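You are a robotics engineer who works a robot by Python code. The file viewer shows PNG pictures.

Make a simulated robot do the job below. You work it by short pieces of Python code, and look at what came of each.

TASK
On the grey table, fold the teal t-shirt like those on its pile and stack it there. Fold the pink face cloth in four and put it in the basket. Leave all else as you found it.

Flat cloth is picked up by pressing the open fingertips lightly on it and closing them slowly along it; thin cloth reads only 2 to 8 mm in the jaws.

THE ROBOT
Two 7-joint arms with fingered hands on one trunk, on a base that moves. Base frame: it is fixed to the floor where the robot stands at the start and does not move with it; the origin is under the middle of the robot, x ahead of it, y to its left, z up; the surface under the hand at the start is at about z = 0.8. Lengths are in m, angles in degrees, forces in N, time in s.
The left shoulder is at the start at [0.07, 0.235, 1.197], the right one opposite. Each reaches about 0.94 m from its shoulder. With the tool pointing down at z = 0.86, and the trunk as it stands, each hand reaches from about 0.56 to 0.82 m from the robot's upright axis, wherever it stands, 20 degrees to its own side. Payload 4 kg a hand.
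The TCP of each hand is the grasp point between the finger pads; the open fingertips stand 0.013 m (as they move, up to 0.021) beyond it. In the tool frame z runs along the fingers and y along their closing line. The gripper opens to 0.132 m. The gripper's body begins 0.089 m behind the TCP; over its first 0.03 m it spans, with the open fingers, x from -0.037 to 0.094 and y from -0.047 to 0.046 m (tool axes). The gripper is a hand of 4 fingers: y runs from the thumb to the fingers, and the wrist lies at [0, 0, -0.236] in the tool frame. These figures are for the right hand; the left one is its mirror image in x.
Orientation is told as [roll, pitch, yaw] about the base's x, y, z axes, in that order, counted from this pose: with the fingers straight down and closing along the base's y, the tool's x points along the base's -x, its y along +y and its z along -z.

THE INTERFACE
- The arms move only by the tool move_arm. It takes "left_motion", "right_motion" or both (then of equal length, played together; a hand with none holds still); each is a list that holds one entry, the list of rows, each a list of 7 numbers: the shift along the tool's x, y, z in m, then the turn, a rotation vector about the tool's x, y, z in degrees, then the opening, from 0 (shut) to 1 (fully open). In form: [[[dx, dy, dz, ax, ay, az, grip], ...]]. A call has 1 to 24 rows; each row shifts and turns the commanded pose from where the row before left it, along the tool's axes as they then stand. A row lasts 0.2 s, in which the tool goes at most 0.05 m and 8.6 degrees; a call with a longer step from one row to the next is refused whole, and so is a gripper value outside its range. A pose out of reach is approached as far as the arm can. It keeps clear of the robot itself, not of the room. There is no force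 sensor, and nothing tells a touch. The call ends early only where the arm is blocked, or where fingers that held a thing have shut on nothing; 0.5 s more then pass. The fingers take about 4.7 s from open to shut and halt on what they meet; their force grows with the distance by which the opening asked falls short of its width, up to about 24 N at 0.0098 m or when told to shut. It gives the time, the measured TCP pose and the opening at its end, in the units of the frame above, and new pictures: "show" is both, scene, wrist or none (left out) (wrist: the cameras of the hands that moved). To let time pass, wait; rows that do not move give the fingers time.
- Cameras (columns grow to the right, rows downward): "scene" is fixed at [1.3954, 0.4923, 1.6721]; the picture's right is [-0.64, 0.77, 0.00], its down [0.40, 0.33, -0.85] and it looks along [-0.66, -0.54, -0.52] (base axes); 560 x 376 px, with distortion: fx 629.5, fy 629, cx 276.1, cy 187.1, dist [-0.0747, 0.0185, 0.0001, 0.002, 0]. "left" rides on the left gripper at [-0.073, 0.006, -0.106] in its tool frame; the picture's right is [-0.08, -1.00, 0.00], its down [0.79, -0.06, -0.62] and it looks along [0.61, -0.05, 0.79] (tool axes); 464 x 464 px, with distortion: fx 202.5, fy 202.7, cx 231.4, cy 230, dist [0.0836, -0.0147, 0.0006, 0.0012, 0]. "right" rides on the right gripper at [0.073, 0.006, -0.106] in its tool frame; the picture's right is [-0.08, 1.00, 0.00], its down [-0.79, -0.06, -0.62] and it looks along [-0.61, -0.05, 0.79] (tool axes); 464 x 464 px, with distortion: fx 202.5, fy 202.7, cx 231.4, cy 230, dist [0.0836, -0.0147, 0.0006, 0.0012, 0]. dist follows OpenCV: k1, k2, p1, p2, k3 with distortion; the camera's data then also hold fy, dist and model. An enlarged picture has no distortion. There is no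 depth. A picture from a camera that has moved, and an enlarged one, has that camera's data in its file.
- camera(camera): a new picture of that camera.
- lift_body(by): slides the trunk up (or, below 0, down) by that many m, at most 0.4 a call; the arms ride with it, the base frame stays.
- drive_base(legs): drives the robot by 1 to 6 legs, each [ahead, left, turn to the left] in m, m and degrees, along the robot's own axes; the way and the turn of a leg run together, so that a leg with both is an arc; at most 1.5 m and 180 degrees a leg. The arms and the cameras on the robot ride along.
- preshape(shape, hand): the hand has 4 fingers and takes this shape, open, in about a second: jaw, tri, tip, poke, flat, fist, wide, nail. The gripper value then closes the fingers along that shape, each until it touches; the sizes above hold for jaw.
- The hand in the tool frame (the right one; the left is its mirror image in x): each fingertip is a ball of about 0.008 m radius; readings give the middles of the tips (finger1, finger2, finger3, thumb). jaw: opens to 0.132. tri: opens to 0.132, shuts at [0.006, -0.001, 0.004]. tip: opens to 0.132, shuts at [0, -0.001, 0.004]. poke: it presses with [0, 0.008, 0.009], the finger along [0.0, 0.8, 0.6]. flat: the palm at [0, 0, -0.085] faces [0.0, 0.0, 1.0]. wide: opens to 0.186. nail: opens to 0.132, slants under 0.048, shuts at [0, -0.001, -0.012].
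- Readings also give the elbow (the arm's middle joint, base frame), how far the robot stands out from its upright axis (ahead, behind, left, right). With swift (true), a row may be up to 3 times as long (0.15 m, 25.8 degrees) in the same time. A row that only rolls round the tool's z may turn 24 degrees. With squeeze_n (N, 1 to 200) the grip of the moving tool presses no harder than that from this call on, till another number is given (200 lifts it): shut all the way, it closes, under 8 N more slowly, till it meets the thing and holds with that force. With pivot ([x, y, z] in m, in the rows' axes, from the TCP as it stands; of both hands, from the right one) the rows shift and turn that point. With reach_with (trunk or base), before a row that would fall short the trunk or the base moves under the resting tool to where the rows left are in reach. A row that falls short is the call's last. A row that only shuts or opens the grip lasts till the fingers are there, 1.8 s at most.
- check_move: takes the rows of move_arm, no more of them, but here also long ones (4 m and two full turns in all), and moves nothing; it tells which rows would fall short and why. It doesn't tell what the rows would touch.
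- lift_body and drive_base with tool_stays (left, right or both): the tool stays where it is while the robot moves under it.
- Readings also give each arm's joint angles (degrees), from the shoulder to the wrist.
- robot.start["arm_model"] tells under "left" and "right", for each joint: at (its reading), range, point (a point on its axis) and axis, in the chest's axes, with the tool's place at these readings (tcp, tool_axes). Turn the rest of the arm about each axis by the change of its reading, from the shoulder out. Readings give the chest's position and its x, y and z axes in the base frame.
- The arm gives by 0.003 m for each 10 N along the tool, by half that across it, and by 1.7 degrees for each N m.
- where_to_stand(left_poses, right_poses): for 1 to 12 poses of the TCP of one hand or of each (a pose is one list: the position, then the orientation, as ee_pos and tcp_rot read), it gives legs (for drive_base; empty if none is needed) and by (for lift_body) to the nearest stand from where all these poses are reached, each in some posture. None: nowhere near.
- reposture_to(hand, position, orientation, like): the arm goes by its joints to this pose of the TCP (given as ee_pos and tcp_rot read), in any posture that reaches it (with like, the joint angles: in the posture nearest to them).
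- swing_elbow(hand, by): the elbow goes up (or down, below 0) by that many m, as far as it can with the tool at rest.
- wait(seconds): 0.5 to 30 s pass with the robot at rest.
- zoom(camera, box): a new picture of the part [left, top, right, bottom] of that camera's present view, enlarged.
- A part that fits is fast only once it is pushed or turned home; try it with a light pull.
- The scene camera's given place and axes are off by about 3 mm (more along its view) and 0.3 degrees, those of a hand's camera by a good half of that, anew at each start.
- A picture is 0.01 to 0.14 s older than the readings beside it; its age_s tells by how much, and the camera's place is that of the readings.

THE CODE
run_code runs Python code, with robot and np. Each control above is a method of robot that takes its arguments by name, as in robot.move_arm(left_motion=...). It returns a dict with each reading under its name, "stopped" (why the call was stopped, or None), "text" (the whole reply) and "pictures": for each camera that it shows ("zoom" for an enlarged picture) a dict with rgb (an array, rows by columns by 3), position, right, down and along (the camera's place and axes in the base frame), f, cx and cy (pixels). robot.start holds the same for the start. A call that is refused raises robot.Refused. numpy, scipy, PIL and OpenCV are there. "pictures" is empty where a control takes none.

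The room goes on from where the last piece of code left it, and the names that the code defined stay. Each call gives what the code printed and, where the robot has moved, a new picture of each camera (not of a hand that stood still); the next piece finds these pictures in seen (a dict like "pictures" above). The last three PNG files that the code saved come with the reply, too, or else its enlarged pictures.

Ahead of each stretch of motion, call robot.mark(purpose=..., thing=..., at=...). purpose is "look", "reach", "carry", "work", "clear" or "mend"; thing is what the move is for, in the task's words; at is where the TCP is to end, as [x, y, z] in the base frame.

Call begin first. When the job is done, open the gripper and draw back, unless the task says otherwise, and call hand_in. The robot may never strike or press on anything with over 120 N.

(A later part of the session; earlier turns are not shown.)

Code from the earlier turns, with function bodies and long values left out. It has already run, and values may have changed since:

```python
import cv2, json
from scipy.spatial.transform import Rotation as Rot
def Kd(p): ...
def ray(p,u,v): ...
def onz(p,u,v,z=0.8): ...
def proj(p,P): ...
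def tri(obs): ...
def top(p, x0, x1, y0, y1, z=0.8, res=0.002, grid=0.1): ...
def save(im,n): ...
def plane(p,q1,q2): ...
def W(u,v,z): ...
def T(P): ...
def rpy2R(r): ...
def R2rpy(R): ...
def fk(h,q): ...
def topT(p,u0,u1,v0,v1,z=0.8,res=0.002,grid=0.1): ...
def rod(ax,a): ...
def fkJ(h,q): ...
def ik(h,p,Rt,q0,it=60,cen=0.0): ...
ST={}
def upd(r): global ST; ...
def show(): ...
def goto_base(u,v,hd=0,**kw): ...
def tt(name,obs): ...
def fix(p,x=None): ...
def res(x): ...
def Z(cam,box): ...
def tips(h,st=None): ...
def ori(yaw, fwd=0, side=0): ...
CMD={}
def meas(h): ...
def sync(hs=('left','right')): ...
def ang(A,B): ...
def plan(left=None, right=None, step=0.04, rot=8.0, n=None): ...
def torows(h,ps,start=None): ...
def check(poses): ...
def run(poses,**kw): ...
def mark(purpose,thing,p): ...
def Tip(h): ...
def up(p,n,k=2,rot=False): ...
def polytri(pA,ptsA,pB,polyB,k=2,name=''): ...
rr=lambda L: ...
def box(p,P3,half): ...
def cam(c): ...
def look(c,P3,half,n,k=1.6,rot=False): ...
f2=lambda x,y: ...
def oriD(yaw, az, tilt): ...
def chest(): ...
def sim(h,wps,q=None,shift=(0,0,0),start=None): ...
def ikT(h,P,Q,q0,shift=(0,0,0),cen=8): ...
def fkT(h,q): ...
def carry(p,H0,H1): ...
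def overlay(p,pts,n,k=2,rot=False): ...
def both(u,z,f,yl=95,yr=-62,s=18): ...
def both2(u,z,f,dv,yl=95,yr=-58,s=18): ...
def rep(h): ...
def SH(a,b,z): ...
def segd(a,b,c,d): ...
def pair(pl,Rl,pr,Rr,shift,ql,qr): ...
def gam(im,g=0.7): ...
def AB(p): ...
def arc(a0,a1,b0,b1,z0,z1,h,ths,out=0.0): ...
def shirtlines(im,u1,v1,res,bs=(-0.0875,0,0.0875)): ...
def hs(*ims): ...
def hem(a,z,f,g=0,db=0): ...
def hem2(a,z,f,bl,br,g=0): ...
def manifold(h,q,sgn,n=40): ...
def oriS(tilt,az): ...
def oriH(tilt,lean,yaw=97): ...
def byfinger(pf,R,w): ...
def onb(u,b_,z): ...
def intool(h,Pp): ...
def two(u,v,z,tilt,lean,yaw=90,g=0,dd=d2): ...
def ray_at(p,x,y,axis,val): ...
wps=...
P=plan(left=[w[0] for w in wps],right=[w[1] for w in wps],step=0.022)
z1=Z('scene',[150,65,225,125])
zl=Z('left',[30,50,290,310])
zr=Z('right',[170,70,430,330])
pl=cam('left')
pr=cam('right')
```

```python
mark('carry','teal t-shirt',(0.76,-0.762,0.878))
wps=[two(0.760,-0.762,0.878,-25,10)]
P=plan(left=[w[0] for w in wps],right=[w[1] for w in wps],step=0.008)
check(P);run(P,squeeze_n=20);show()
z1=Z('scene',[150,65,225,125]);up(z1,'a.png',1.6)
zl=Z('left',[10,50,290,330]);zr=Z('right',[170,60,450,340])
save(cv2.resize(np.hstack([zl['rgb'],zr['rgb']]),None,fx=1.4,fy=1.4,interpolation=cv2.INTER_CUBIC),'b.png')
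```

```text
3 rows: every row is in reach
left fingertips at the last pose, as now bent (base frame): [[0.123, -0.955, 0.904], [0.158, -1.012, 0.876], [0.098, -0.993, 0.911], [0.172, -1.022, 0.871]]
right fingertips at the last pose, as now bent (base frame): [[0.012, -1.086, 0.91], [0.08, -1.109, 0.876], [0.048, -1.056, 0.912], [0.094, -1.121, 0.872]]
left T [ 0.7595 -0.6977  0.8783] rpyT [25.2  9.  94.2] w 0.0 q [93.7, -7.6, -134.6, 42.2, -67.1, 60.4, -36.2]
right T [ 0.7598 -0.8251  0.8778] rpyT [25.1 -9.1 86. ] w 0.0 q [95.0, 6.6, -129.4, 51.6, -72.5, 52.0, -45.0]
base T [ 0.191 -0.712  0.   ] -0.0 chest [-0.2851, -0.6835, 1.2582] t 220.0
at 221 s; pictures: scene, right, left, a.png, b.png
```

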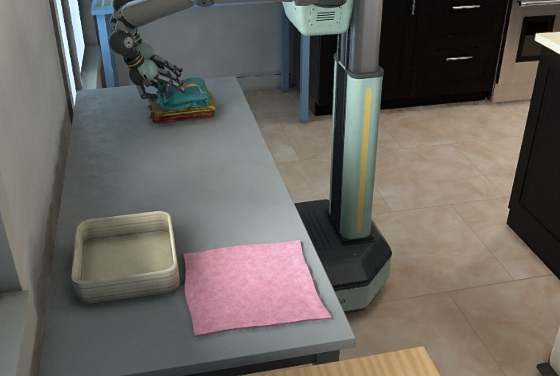

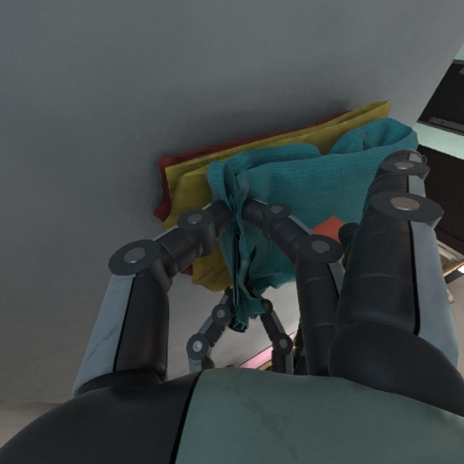

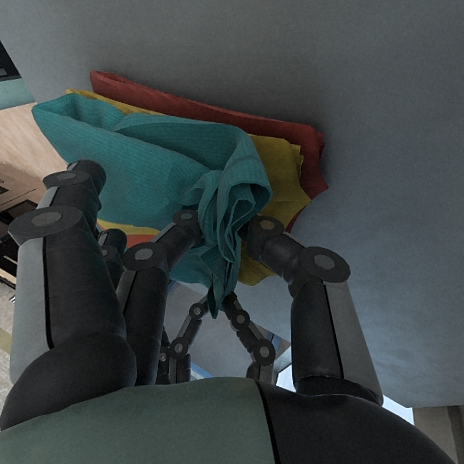

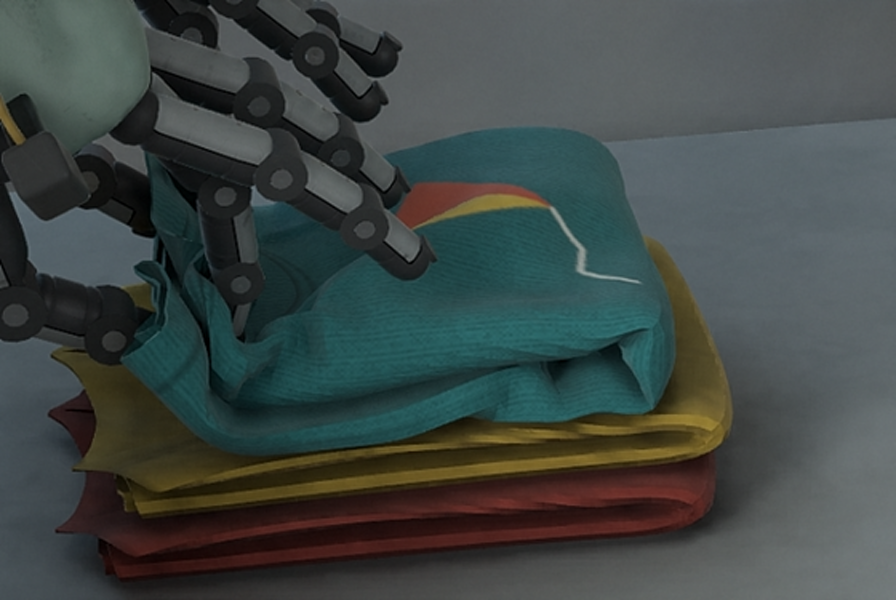

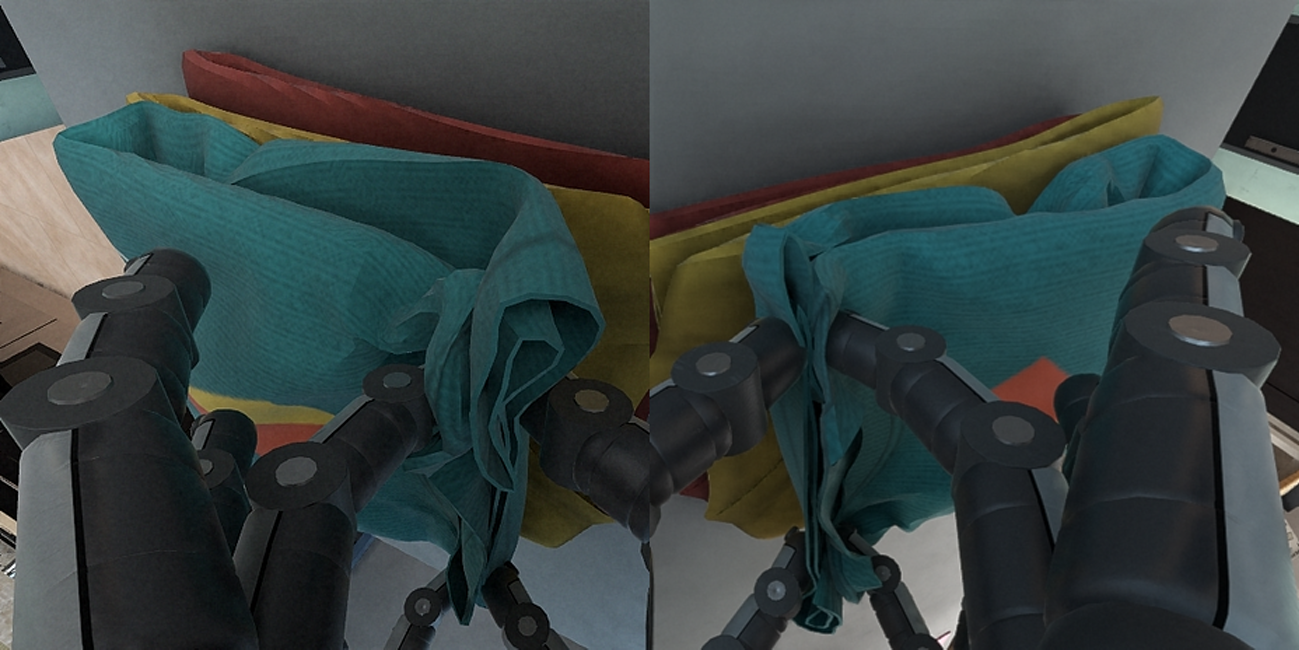

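```python
k=1.6
for nm,(a,b),(c,d) in (('foldtop',(662,328),(55,140)),('foldbot',(650,410),(143,102)),('buckle top',(520,365),(235,180)),('buckle foot',(480,418),(215,125)),('hem corner',(122,360),(605,322)),('yellow near',(722,440),(128,97)),('hem low',(240,452),(530,180))):
    tt(nm,[(z1,a/k,b/k),(zl,c/1.4,d/1.4)])
```

```text
foldtop [ 0.6028 -0.6739  0.8755] [0.0007, 0.0007]
foldbot [ 0.6093 -0.6686  0.8486] [0.0012, 0.0012]
buckle top [ 0.6517 -0.6807  0.8605] [0.0045, 0.0045]
buckle foot [ 0.6638 -0.6591  0.8603] [0.004, 0.004]
hem corner [ 0.7799 -0.6649  0.8852] [0.0013, 0.0013]
yellow near [ 0.5847 -0.6737  0.8353] [0.0009, 0.0009]
hem low [ 0.7468 -0.6584  0.8512] [0.0028, 0.0028]
at 221 s; pictures: none, as the robot has not moved
```

```python
def hold_finger(h,g,R=None,d=(0,0,0),w0=0.003):
    p,R0_,_=CMD[h];pf=p+R0_@np.array([0,w0/2+0.0075,0.005])
    R=R0_ if R is None else R
    return (byfinger(pf+np.array(d),R,g*0.132),R,g)
RA=two(0,0,0,-20,10);RB=two(0,0,0,-12,10)
L=[hold_finger('left',0.24,RA[0][1]),hold_finger('left',0.3,RB[0][1],(0.028,0,0.002))]
Rr=[hold_finger('right',0.24,RA[1][1]),hold_finger('right',0.3,RB[1][1],(0.028,0,0.002))]
print([w[0].round(3) for w in L])
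sim('left',[w[:2] for w in L]);sim('right',[w[:2] for w in Rr])
P=plan(left=L,right=Rr,n=[6,4]);check(P)
mark('clear','teal t-shirt',tuple(L[-1][0]))
run(P);show();print(Tip('left').round(3),Tip('right').round(3))
z1=Z('scene',[140,62,225,125]);up(z1,'a.png',1.6)
```

```text
[array([ 0.773, -0.699,  0.874]), array([ 0.805, -0.699,  0.878])]
left [ 0.77 -0.7   0.87] [  94.   -6. -131.   45.  -64.   53.  -33.] err 0.0 0.0 elbow [ 0.61 -0.53  1.26]
left [ 0.81 -0.7   0.88] [  94.   -3. -125.   46.  -64.   42.  -34.] err 0.0 0.0 elbow [ 0.61 -0.52  1.26]
right [ 0.77 -0.83  0.87] [  95.    9. -126.   54.  -69.   46.  -43.] err 0.0 0.0 elbow [ 0.61 -0.97  1.27]
right [ 0.81 -0.83  0.88] [  95.   12. -121.   56.  -67.   36.  -42.] err 0.0 0.0 elbow [ 0.61 -0.99  1.27]
10 rows: every row is in reach
left fingertips at the last pose, as now bent (base frame): [[0.155, -0.98, 0.887], [0.195, -1.04, 0.874], [0.13, -1.018, 0.895], [0.209, -1.051, 0.873]]
right fingertips at the last pose, as now bent (base frame): [[0.043, -1.11, 0.893], [0.117, -1.137, 0.873], [0.079, -1.08, 0.896], [0.131, -1.15, 0.874]]
left T [ 0.8042 -0.6976  0.8789] rpyT [12.1  9.8 92.3] w 0.038 q [95.2, -1.2, -124.3, 50.1, -63.3, 40.7, -32.6]
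right T [ 0.8039 -0.8248  0.8792] rpyT [12.4 -9.7 87.9] w 0.0377 q [96.3, 12.4, -122.2, 58.9, -66.0, 36.2, -39.6]
base T [ 0.191 -0.712  0.   ] -0.0 chest [-0.2849, -0.6834, 1.2582] t 226.3
[[ 0.705 -0.673  0.908]
 [ 0.775 -0.699  0.88 ]
 [ 0.709 -0.718  0.914]
 [ 0.832 -0.698  0.868]] [[ 0.707 -0.85   0.906]
 [ 0.777 -0.823  0.88 ]
 [ 0.708 -0.805  0.916]
 [ 0.831 -0.824  0.869]]
at 226 s; pictures: scene, right, left, a.png
```

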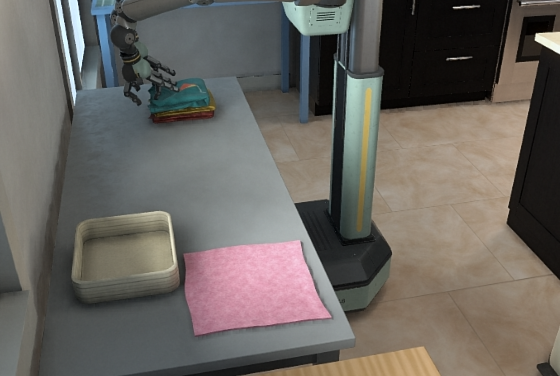

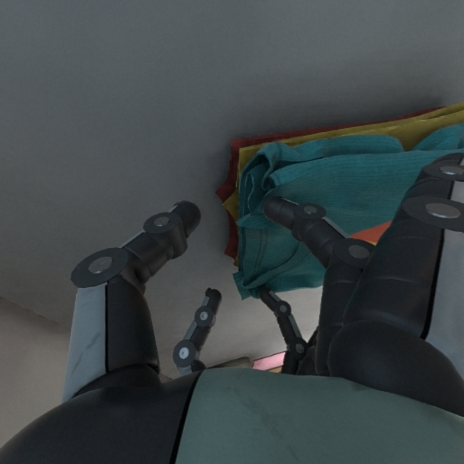

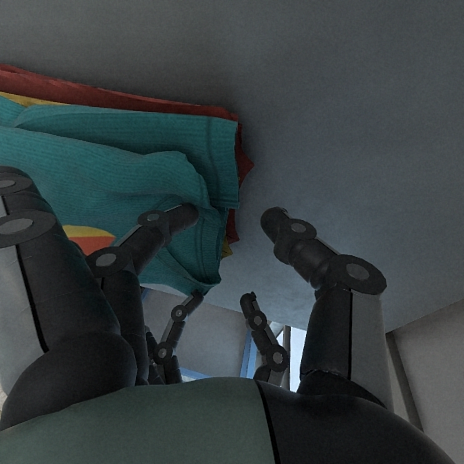

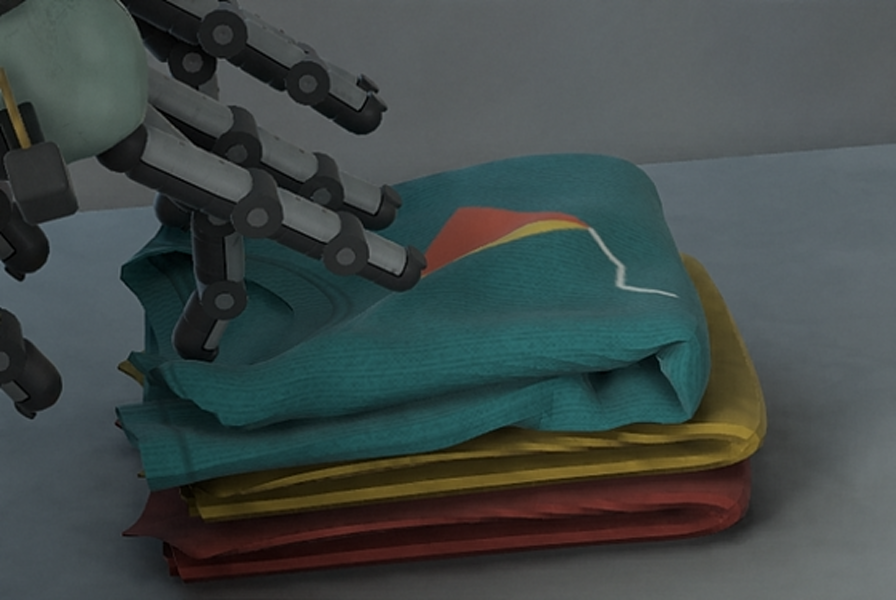

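```python
ps=cam('scene')
zp=Z('scene',[170,220,350,345]);up(zp,'a.png',2)
zb=Z('scene',[60,200,195,315]);up(zb,'b.png',1.8)
save(topT(ps,0.42,1.08,-0.15,0.45,0.806,0.0008,0.05),'c.png')
print(zp['rgb'].shape,zb['rgb'].shape)
```

```text
(375, 560, 3) (375, 560, 3)
at 226 s; pictures: a.png, b.png, c.png
```

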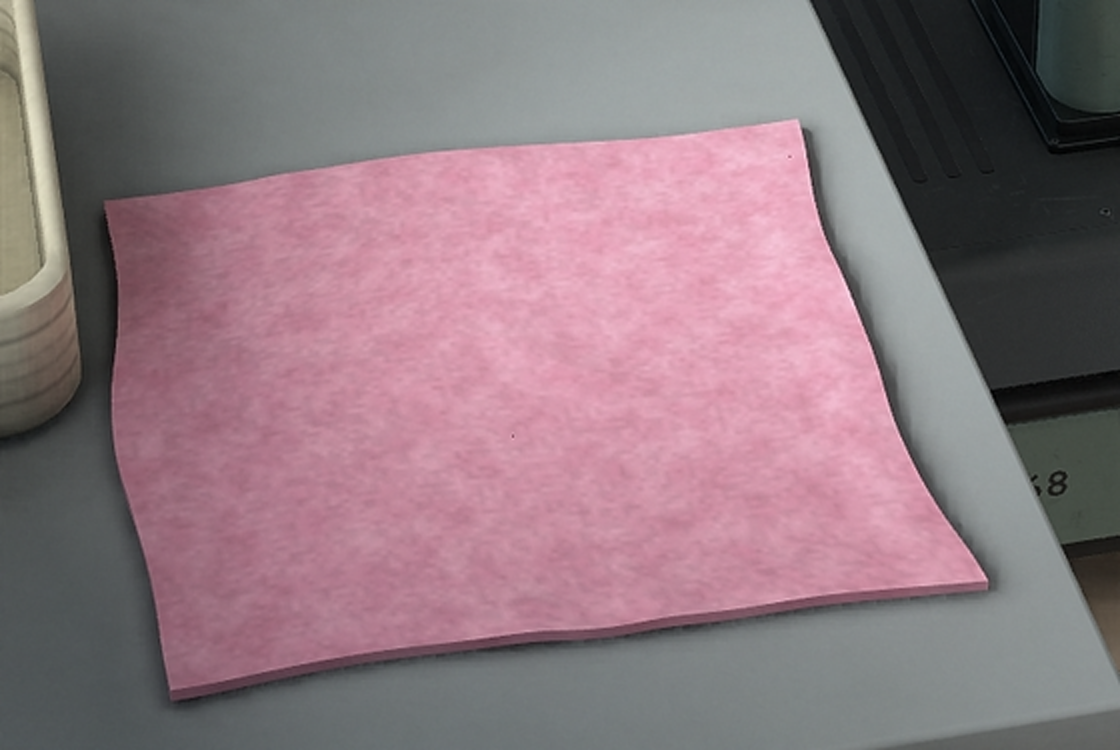

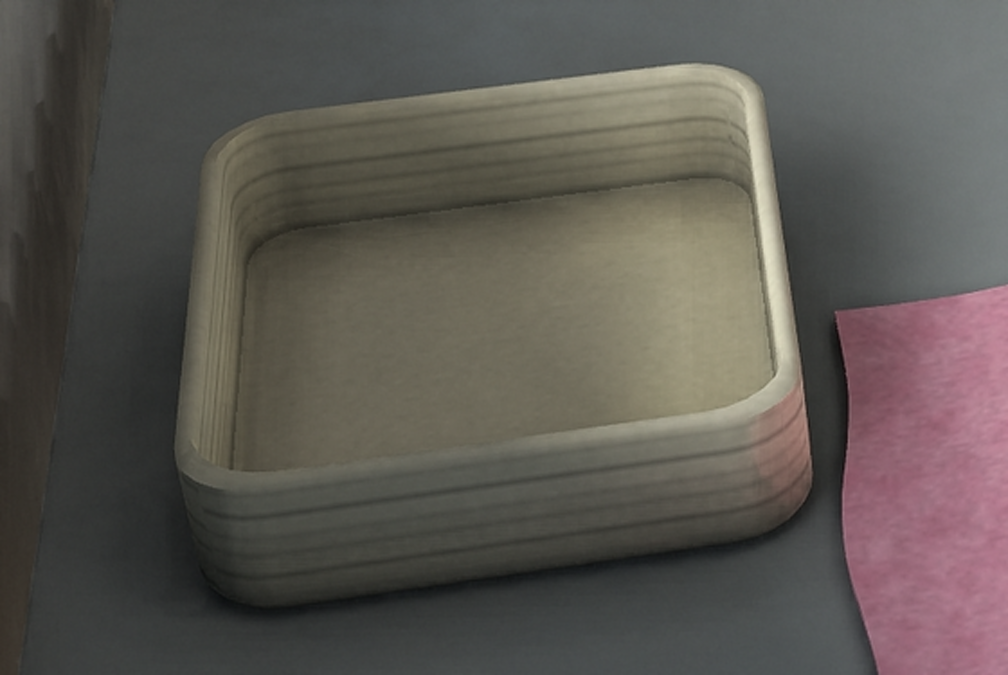

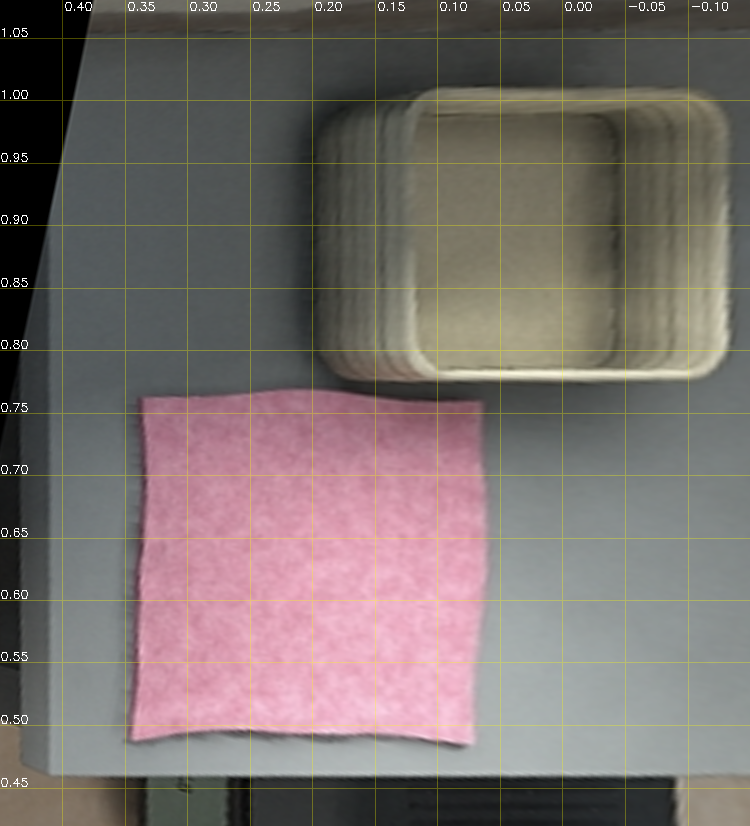

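```python
for nm,(x,y) in dict(FR=(105,201),NR=(799,120),NL=(988,581),FL=(170,691)).items(): print(nm,T(onz(zp,x/2,y/2,0.806)).round(4))
am=robot.start['arm_model']
print([j['range'] for j in am['left']['joints']] if 'joints' in am['left'] else am['left'])
print({k:v for k,v in ST.items() if 'stand' in k or 'out' in k or 'ahead' in k})
b0=T([*ST['robot x, y, heading'][:2],0])
def trial(bu,bv,dz,seq):
    sh=np.array([bu-b0[0],bv-b0[1],dz])
    for h in seq:
        sim(h,seq[h],shift=sh,start=(CMD[h][0]+sh,CMD[h][1]))
def f1(u,fw): return [((u,0.32,1.0),ori(0,fw,0)),((u,0.32,0.816),ori(0,fw,0)),((u,0.22,0.93),ori(0,fw,10)),((u,0.108,0.83),ori(0,fw,20)),((u,0.07,0.84),ori(0,fw,12))]
print('left far');trial(0.13,0.16,0,{'left':f1(0.73,0),'right':f1(0.515,0)})
```

```text
FR [0.7581 0.0665 0.806 ]
NR [0.484  0.0741 0.806 ]
NL [0.4875 0.3458 0.806 ]
FL [0.7615 0.3369 0.806 ]
{'at': [117.24, -5.05, -109.09, 88.12, -69.26, 27.19, -86.29], 'range': [[-66.0, 170.0], [-23.0, 147.0], [-147.0, 147.0], [2.0, 144.0], [-84.0, 84.0], [-115.0, 115.0], [-172.0, 172.0]], 'point': [[0.0664, 0.165, 0.0001], [0.0664, 0.2382, -0.0001], [0.1585, 0.2292, 0.0478], [0.3759, 0.1784, 0.1491], [0.4332, -0.0879, 0.0766], [0.4699, -0.0904, 0.0073], [0.4707, -0.0905, -0.0477]], 'axis': [[0.0, -1.0, 0.0023], [-0.4604, 0.002, 0.8877], [-0.8843, 0.0871, -0.4588], [0.4607, 0.324, -0.8263], [-0.8813, 0.0561, -0.4693], [0.0643, 0.9979, -0.0015], [-0.0139, 0.0024, 0.9999]], 'slides': [False, False, False, False, False, False, False], 'tcp': [0.4732, -0.091, -0.229], 'tool_axes': [[-0.9999, -0.0004, -0.0139], [-0.0004, 1.0, -0.0024], [0.0139, -0.0024, -0.9999]]}
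{"left joints allow a turn about the tool's z of": [160.0, -220.0], "right joints allow a turn about the tool's z of": [220.0, -150.0], 'stands out': [0.72, 0.29, 0.3, 0.37]}
left far
left [0.73 0.32 1.  ] [ 116.   21. -124.   84.  -68.   26. -119.] err 0.0 0.0 elbow [0.51 0.5  1.39]
left [0.73 0.32 0.82] [  92.   20. -119.   74.  -63.    9. -124.] err 0.0 0.0 elbow [0.54 0.49 1.25]
left [0.73 0.22 0.93] [ 104.   -1. -122.   67.  -75.   21. -114.] err 0.0 0.0 elbow [0.54 0.37 1.33]
left [0.73 0.11 0.83] [  84.  -21. -114.   36.  -82.    3. -123.] err 0.031 0.031 elbow [0.51 0.25 1.21]
left [0.73 0.07 0.84] [  82.  -21. -102.   32.  -82.   -4. -127.] err 0.028 0.026 elbow [0.51 0.25 1.21]
right [0.52 0.32 1.  ] [ 115.  -14. -104.   93.  -68.   23.  109.] err 0.0 0.0 elbow [0.51 0.04 1.39]
right [0.52 0.32 0.82] [  89.  -18. -114.   82.  -67.    2.  101.] err 0.0 0.0 elbow [0.53 0.06 1.24]
right [0.52 0.22 0.93] [ 101.   10. -105.  116.  -64.    1.  105.] err 0.0 0.0 elbow [ 0.55 -0.1   1.32]
right [0.52 0.11 0.83] [  81.   39. -107.  122.  -53.  -14.   76.] err 0.0 0.0 elbow [ 0.49 -0.27  1.21]
right [0.52 0.07 0.84] [  84.   39. -106.  124.  -64.  -13.   81.] err 0.0 0.0 elbow [ 0.49 -0.27  1.22]
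at 226 s; pictures: none, as the robot has not moved
```

```python
LIM=np.array(am['left']['range'])
def simB(h,wps,bu,bv,hd,cz,q=None,verbose=False):
    c0,Rc0=chest();b=T([*ST['robot x, y, heading'][:2],0]);h0=ST['robot x, y, heading'][2]+38.08
    Rz=Rot.from_euler('z',hd-h0,degrees=True).as_matrix()
    c=np.array([bu,bv,0])+Rz@(c0-b);c[2]=cz;Rc=Rz@Rc0
    q=np.array(ST[h+'_joint angles']) if q is None else q
    pm,Rm=meas(h);p=c+Rz@(pm-c0);R=Rz@Rm;E=0;M=99;out=[]
    for P,Q in wps:
        P=np.array(P,float);rv=Rot.from_matrix(R.T@Q).as_rotvec();k=int(max(np.linalg.norm(P-p)/0.06,np.linalg.norm(rv)/0.25,1))+1
        for j in range(1,k+1):
            q,e=ik(h,Rc.T@(p+(P-p)*j/k-c),Rc.T@R@Rot.from_rotvec(rv*j/k).as_matrix(),q,it=16,cen=6);E=max(E,e)
        M=min(M,np.minimum(q-LIM[:,0],LIM[:,1]-q).min())
        if verbose: print(h,P.round(2),q.round(0),round(e,3),'elbow',(c+Rc@fk(h,q)[2][3]).round(2))
        p,R=P,Q
    return round(E,3),round(M,0)
import time;t0=time.time()
for bu,bv,hd in ((0.17,0.16,0),(0.17,0.10,0),(0.17,0.18,-12),(0.15,0.2,-20),(0.19,0.16,-10),(0.2,0.12,0)):
  for cz in (1.2,1.258):
    print(bu,bv,hd,cz,simB('left',f1(0.73,5),bu,bv,hd,cz),simB('right',f1(0.515,0),bu,bv,hd,cz))
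print(time.time()-t0)
```

```text
0.17 0.16 0 1.2 (np.float64(0.01), np.float64(2.0)) (np.float64(0.0), np.float64(5.0))
0.17 0.16 0 1.258 (np.float64(0.012), np.float64(2.0)) (np.float64(0.0), np.float64(4.0))
0.17 0.1 0 1.2 (np.float64(0.0), np.float64(7.0)) (np.float64(0.012), np.float64(2.0))
0.17 0.1 0 1.258 (np.float64(0.0), np.float64(7.0)) (np.float64(0.012), np.float64(2.0))
0.17 0.18 -12 1.2 (np.float64(0.0), np.float64(7.0)) (np.float64(0.01), np.float64(2.0))
0.17 0.18 -12 1.258 (np.float64(0.0), np.float64(7.0)) (np.float64(0.01), np.float64(2.0))
0.15 0.2 -20 1.2 (np.float64(0.0), np.float64(6.0)) (np.float64(0.025), np.float64(2.0))
0.15 0.2 -20 1.258 (np.float64(0.0), np.float64(6.0)) (np.float64(0.025), np.float64(2.0))
0.19 0.16 -10 1.2 (np.float64(0.0), np.float64(8.0)) (np.float64(0.014), np.float64(2.0))
0.19 0.16 -10 1.258 (np.float64(0.0), np.float64(8.0)) (np.float64(0.014), np.float64(2.0))
0.2 0.12 0 1.2 (np.float64(0.0), np.float64(6.0)) (np.float64(0.005), np.float64(2.0))
0.2 0.12 0 1.258 (np.float64(0.0), np.float64(5.0)) (np.float64(0.005), np.float64(2.0))
1.419935703277588
at 226 s; pictures: none, as the robot has not moved
```

```python
mark('clear','teal t-shirt',(0.78,-0.66,0.99))
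a=two(0.808,-0.761,0.92,-8,10,g=0.3)
P=plan(left=[a[0],((0.785,-0.655,1.0),ori(70,0,-4),0.255)],right=[a[1],((0.74,-0.80,1.01),ori(75,0,8),0.255)],step=0.04)
check(P);run(P);show()
z1=Z('scene',[140,62,225,125]);up(z1,'a.png',1.6)
pl=cam('left');pr=cam('right')
save(np.hstack([topT(pl,0.52,0.86,-0.92,-0.58,0.862,0.0007,0.05),topT(pr,0.52,0.86,-0.92,-0.58,0.862,0.0007,0.05)]),'b.png')
```

```text
5 rows: every row is in reach
left fingertips at the last pose, as now bent (base frame): [[0.179, -0.898, 1.008], [0.199, -0.975, 0.994], [0.142, -0.925, 1.009], [0.229, -1.023, 0.997]]
right fingertips at the last pose, as now bent (base frame): [[0.009, -1.02, 1.02], [0.072, -1.062, 1.006], [0.044, -0.991, 1.029], [0.106, -1.108, 1.005]]
 off left [-0.001   0.0018 -0.0007] 0.2
left T [ 0.784  -0.6532  0.9993] rpyT [-1.5  3.8 69.9] w 0.033 q [113.5, 13.0, -118.7, 82.7, -65.6, 26.7, -39.9]
right T [ 0.739  -0.7998  1.0099] rpyT [ 1.8 -7.7 75.1] w 0.0338 q [111.0, 26.7, -108.7, 97.6, -70.5, 19.4, -2.7]
base T [ 0.191 -0.712  0.   ] -0.0 chest [-0.2851, -0.6833, 1.258] t 227.9
at 228 s; pictures: scene, right, left, a.png, b.png
```

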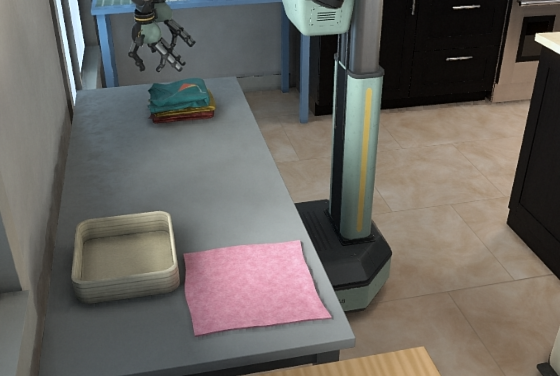

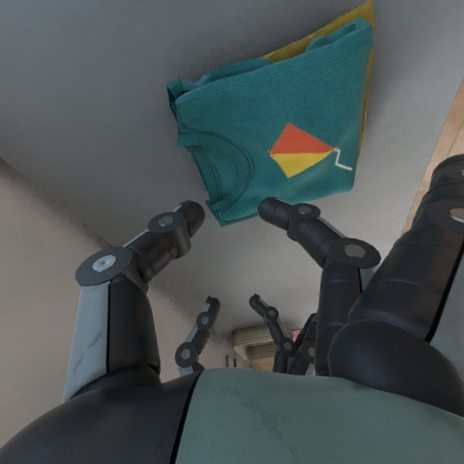

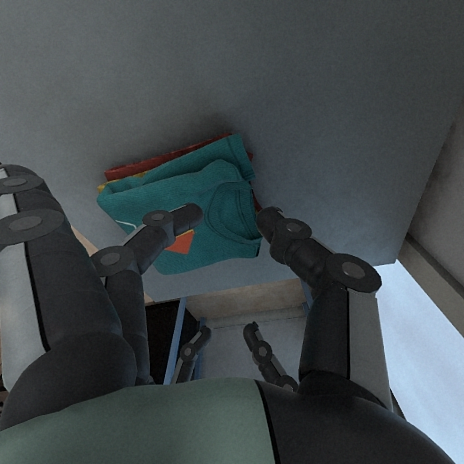

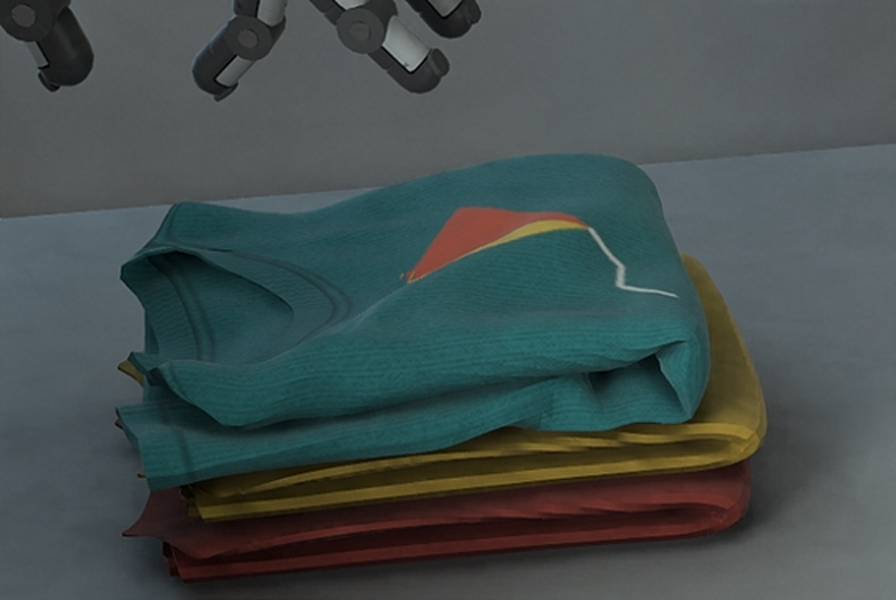

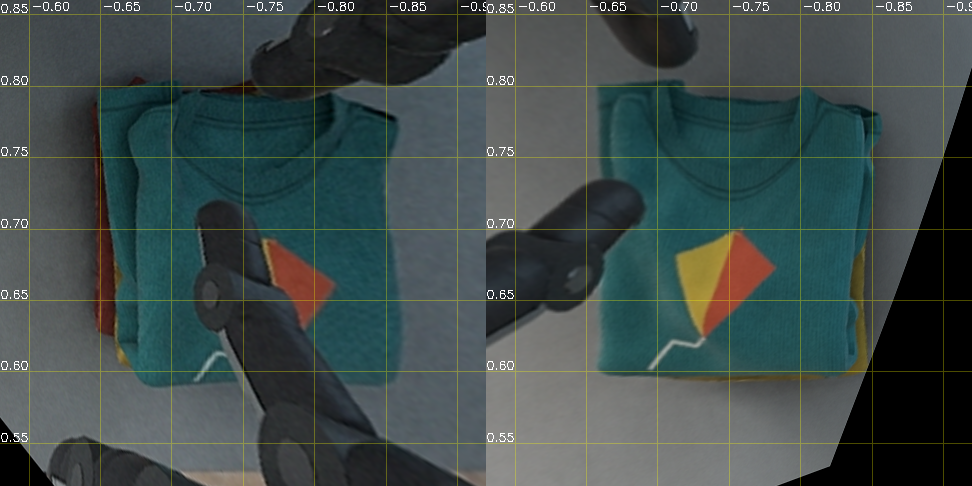

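```python
zr=Z('right',[150,0,400,250]);up(zr,'a.png',1.8)
for nm,(a,b),(c,d) in (('kite foot',(590,229),(334,149)),('kite top',(408,280),(269,153)),('kite right',(461,208),(288,123)),('tail end',(677,295),(351,169)),('neck R',(121,270),(178,140))):
    tt(nm,[(z1,a/1.6,b/1.6),(pr,c,d)])
```

```text
kite foot [ 0.6329 -0.7492  0.8908] [0.0015, 0.0015]
kite top [ 0.6981 -0.7613  0.8731] [0.0016, 0.0016]
kite right [ 0.6753 -0.7916  0.8866] [0.0015, 0.0015]
tail end [ 0.608  -0.7077  0.8795] [0.002, 0.002]
neck R [ 0.7952 -0.8091  0.8671] [0.001, 0.001]
at 228 s; pictures: a.png
```

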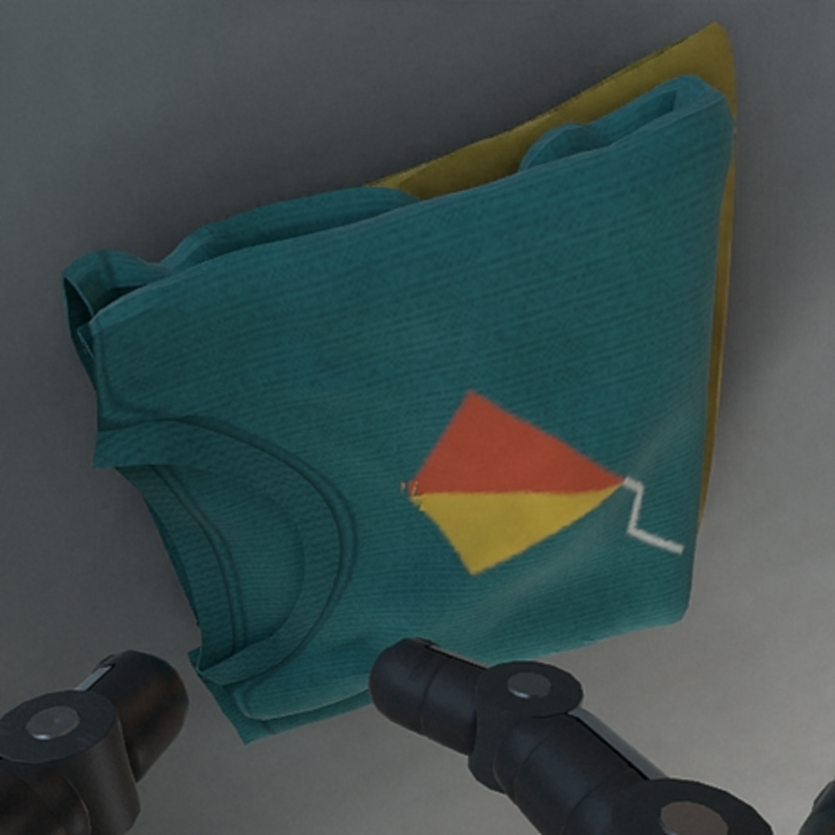

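```python
mark('work','teal t-shirt',(0.652,-0.757,0.871))
P=plan(left=[((0.751,-0.537,0.98),ori(0,3,0),0.255),None,None,None],
       right=[((0.655,-0.757,0.93),ori(0,0,0),0.55),((0.652,-0.757,0.89),None,0.55),((0.652,-0.757,0.871),None,0.55),((0.652,-0.757,0.871),None,0.55)],step=[0.04,0.02,0.01,0.01],rot=8.4)
check(P);run(P);show()
z1=Z('scene',[140,62,225,125]);up(z1,'a.png',1.6)
```

```text
15 rows: every row is in reach
left fingertips at the last pose, as now bent (base frame): [[0.34, -0.819, 0.991], [0.275, -0.865, 0.975], [0.303, -0.791, 0.988], [0.244, -0.905, 0.976]]
right fingertips at the last pose, as now bent (base frame): [[0.091, -0.903, 0.883], [0.061, -0.978, 0.866], [0.128, -0.93, 0.884], [0.03, -1.018, 0.867]]
 off right [-0.0022  0.0011  0.0008] 0.2
left T [ 0.7502 -0.536   0.9797] rpyT [-0.3 -3.  -0. ] w 0.033 q [118.9, 28.0, -126.6, 100.6, -62.4, 18.0, -110.5]
right T [ 0.6498 -0.7559  0.8718] rpyT [-0.1 -0.1 -0.1] w 0.0722 q [99.8, 15.2, -115.5, 106.1, -65.5, 2.5, 89.9]
base T [ 0.191 -0.712  0.   ] -0.0 chest [-0.2853, -0.682, 1.2577] t 232.0
at 232 s; pictures: scene, right, left, a.png
```

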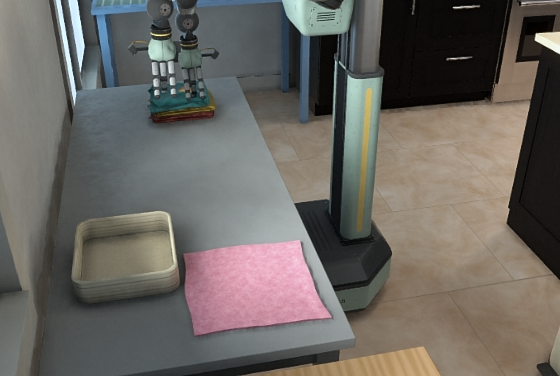

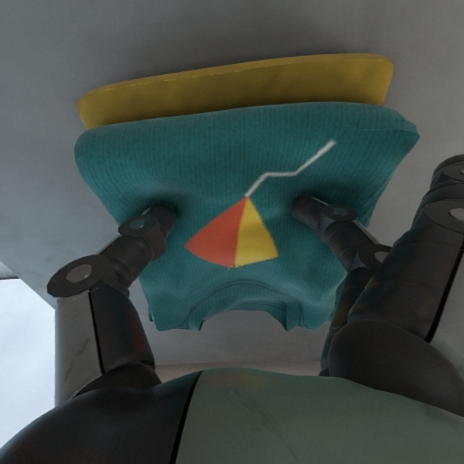

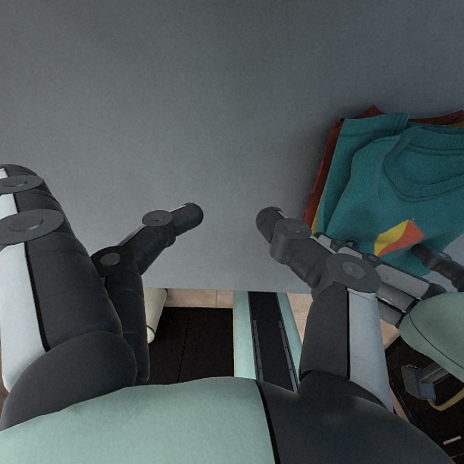

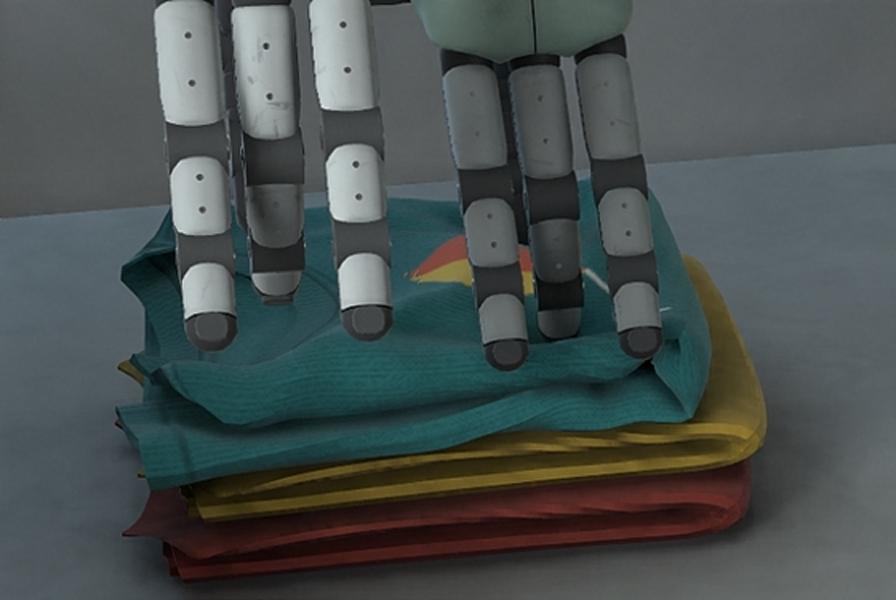

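```python
mark('clear','teal t-shirt',(0.536,-0.545,0.98))
P=plan(right=[((0.648,-0.755,0.92),None,0.5),((0.60,-0.69,0.97),None,0.255),((0.536,-0.545,0.98),ori(0,0,0),0.255)],step=[0.025,0.04,0.04])
check(P);run(P);show()
z1=Z('scene',[140,62,225,125]);up(z1,'a.png',1.6)
zl=Z('left',[284,60,464,300]);up(zl,'b.png',1.5)
```

```text
9 rows: every row is in reach
right fingertips at the last pose, as now bent (base frame): [[0.13, -0.664, 0.992], [0.113, -0.723, 0.975], [0.167, -0.692, 0.992], [0.057, -0.795, 0.976]]
STOPPED stopped in row 7 (right hand): the held thing left the tool; the commanded pose is now the measured one
 off right [ 0.035  -0.0827 -0.0059] 0.2
SHORT clock: 234.2
left_ee_pos: [0.2595, -0.8856, 0.9798]
left_tcp_rot: [-0.2, -3.0, -38.1]
left_gripper_width: 0.033
left_shape: tip
left_fingertips: [[-0.0221, 0.1003, -0.0097], [-0.0004, 0.0249, 0.0051], [0.023, 0.1018, -0.0122], [-0.0001, -0.0273, 0.0032]]
left_joint angles: [118.8, 27.9, -126.6, 100.5, -62.3, 17.9, -110.5]
left_elbow: [0.224, -0.603, 1.3963]
right_ee_pos: [0.0623, -0.8463, 0.9741]
right_tcp_rot: [0.1, 0.0, -38.2]
right_gripper_width: 0.0345
right_shape: tip
right_fingertips: [[0.0231, 0.1034, -0.0122], [-0.0001, 0.0259, 0.0048], [-0.0232, 0.1032, -0.0111], [0.0002, -0.0266, 0.0
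Traceback (most recent call last):
  File "code113", line 3, in <module>
    check(P);run(P);show()
             ~~~^^^
  File "code12", line 56, in run
    print('SHORT',r['text'][:600]);sync(list(poses));raise RuntimeError('move fell short')
                                                     ^^^^^^^^^^^^^^^^^^^^^^^^^^^^^^^^^^^^^
RuntimeError: move fell short
at 234 s; pictures: scene, right
```

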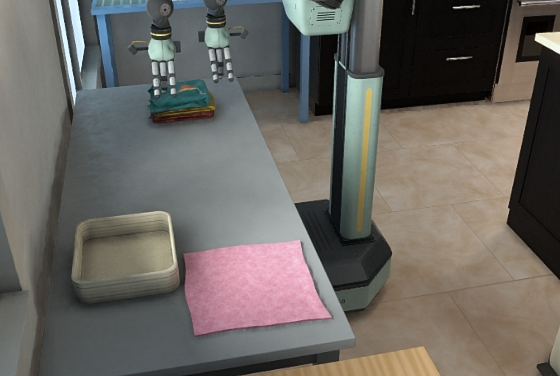

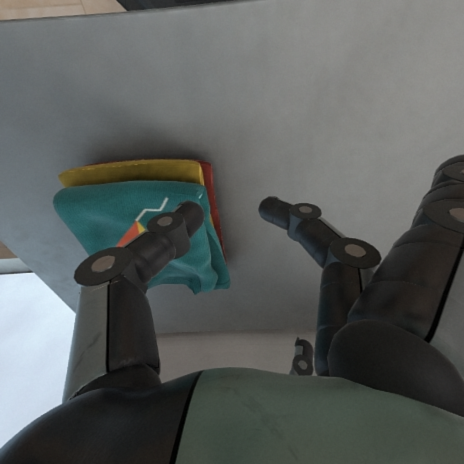

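```python
z1=Z('scene',[140,62,225,125]);up(z1,'a.png',1.6)
zr=Z('right',[40,130,250,340]);up(zr,'b.png',1.5);show();print(CMD['right'][2])
```

```text
left T [ 0.7505 -0.5371  0.9798] rpyT [-0.2 -3.  -0. ] w 0.033 q [118.8, 27.9, -126.6, 100.5, -62.3, 17.9, -110.5]
right T [ 0.571  -0.6277  0.9741] rpyT [ 0.1  0.  -0.1] w 0.0345 q [110.9, -2.6, -104.1, 107.9, -69.2, 15.1, 111.1]
base T [ 0.191 -0.712  0.   ] -0.0 chest [-0.2856, -0.6823, 1.2586] t 234.2
0.255
at 234 s; pictures: a.png, b.png
```

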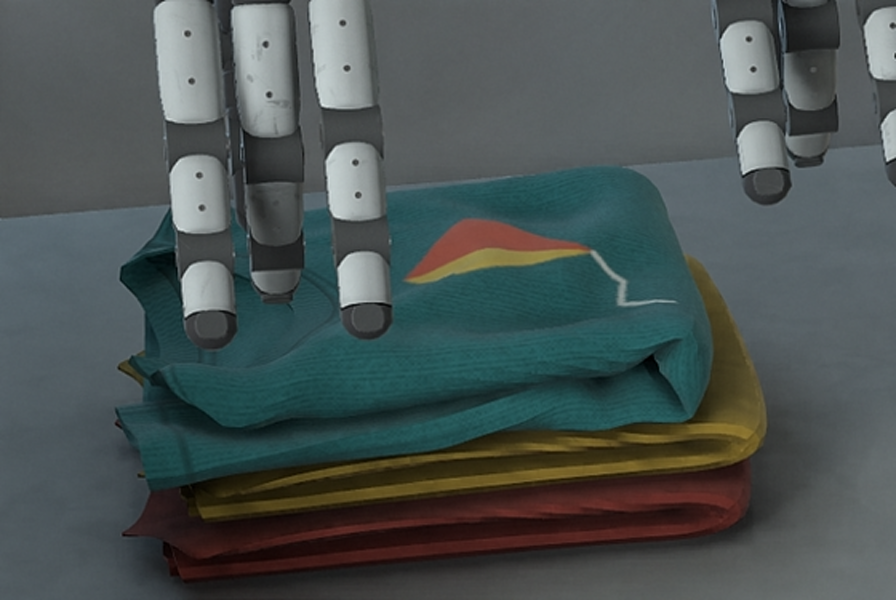

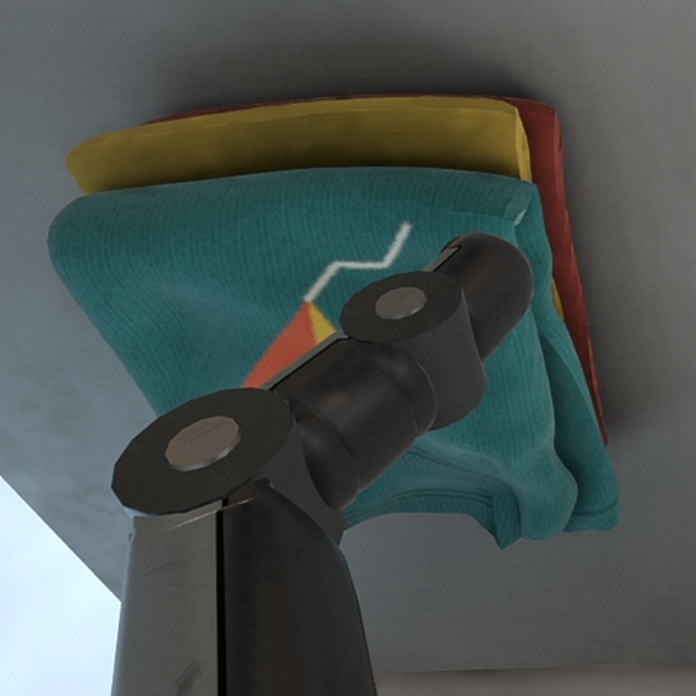

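```python
mark('reach','pink face cloth',(0.73,0.32,0.98))
r=goto_base(0.17,0.145);print(r['stopped']);sync();show()
pl=cam('left');pr=cam('right');ps=cam('scene')
save(np.hstack([topT(pl,0.44,0.84,0.0,0.42,0.806,0.0008,0.05),topT(pr,0.44,0.84,0.0,0.42,0.806,0.0008,0.05)]),'b.png')
```

```text
None
left T [0.727  0.3135 0.9793] rpyT [-0.4 -3.  -0. ] w 0.033 q [118.8, 27.7, -126.5, 100.4, -62.3, 17.9, -110.4]
right T [0.5476 0.2231 0.9737] rpyT [ 0.   0.  -0.2] w 0.0345 q [110.9, -2.4, -104.2, 108.0, -69.2, 15.0, 111.0]
base T [0.165 0.138 0.   ] 0.2 chest [0.2217, 0.0039, 1.2586] t 238.8
at 239 s; pictures: scene, right, left, b.png
```

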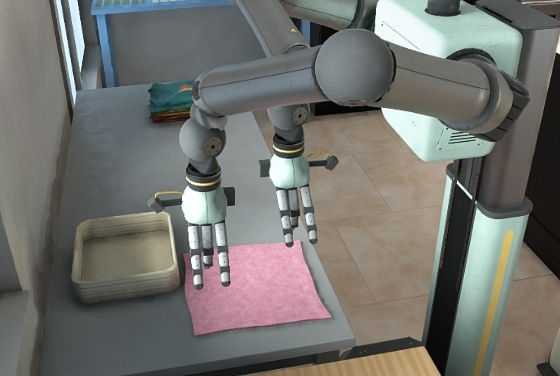

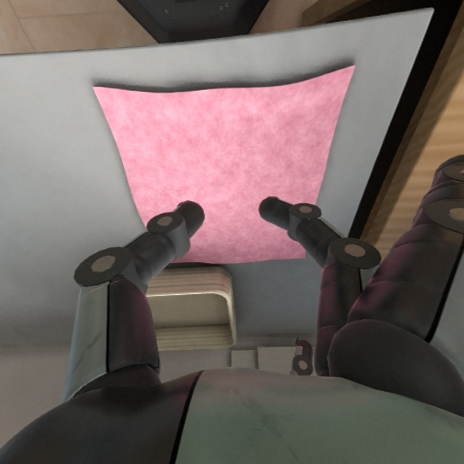

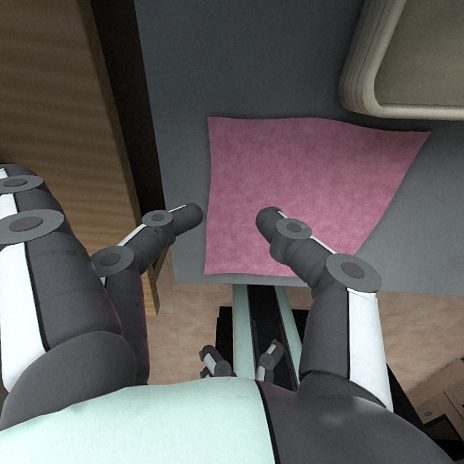

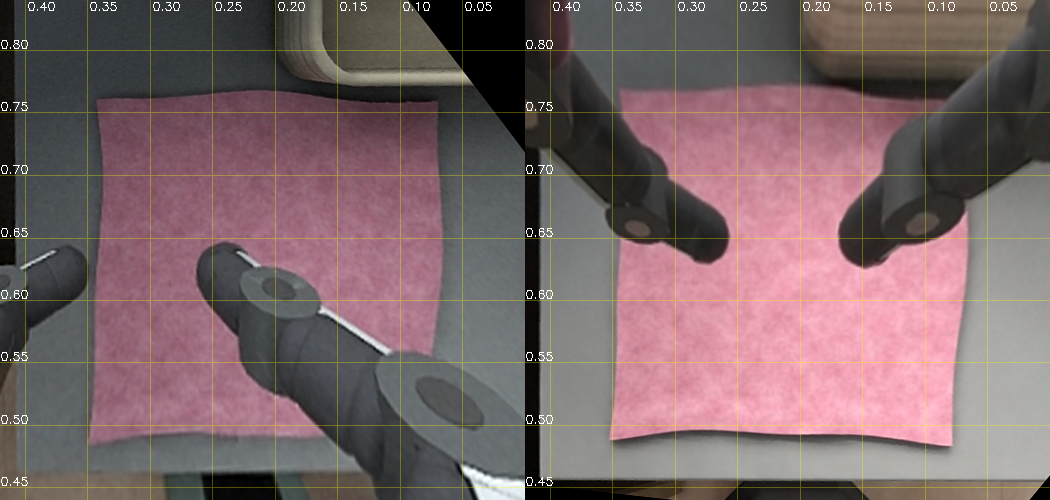

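```python
mark('reach','pink face cloth',(0.731,0.321,0.85))
P=plan(left=[((0.730,0.320,0.89),ori(0,3,0),0.255),((0.731,0.321,0.85),None,0.255)],right=[((0.519,0.322,0.89),ori(0,0,0),0.255),((0.518,0.330,0.85),None,0.255)],step=[0.035,0.02])
check(P);run(P);show()
pl=cam('left');pr=cam('right')
def mk(p,h,u0,u1,v0,v1,z,res=0.0004):
    im=topT(p,u0,u1,v0,v1,z,res,0.05).copy()
    for t in Tip(h)[[1,3]]: cv2.circle(im,(int((v1-t[1])/res),int((u1-t[0])/res)),int(0.008/res),(0,255,0),1)
    return im
save(np.hstack([mk(pl,'left',0.64,0.82,0.22,0.42,0.806),mk(pr,'right',0.44,0.62,0.22,0.42,0.806)]),'b.png')
```

```text
7 rows: every row is in reach
left fingertips at the last pose, as now bent (base frame): [[0.852, -0.133, 0.862], [0.788, -0.179, 0.846], [0.817, -0.104, 0.862], [0.757, -0.219, 0.847]]
right fingertips at the last pose, as now bent (base frame): [[0.657, 0.034, 0.863], [0.627, -0.042, 0.846], [0.693, 0.005, 0.863], [0.595, -0.083, 0.847]]
left T [0.7311 0.3201 0.8504] rpyT [ 0.2 -3.  -0.1] w 0.033 q [102.6, 26.5, -127.9, 93.4, -56.2, 6.4, -114.3]
right T [0.5181 0.3288 0.85  ] rpyT [ 0.   0.  -0.3] w 0.0345 q [94.8, -23.4, -112.1, 84.4, -66.4, 6.4, 108.8]
base T [0.165 0.137 0.   ] 0.2 chest [0.221, 0.0024, 1.2593] t 240.7
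at 241 s; pictures: scene, right, left, b.png
```

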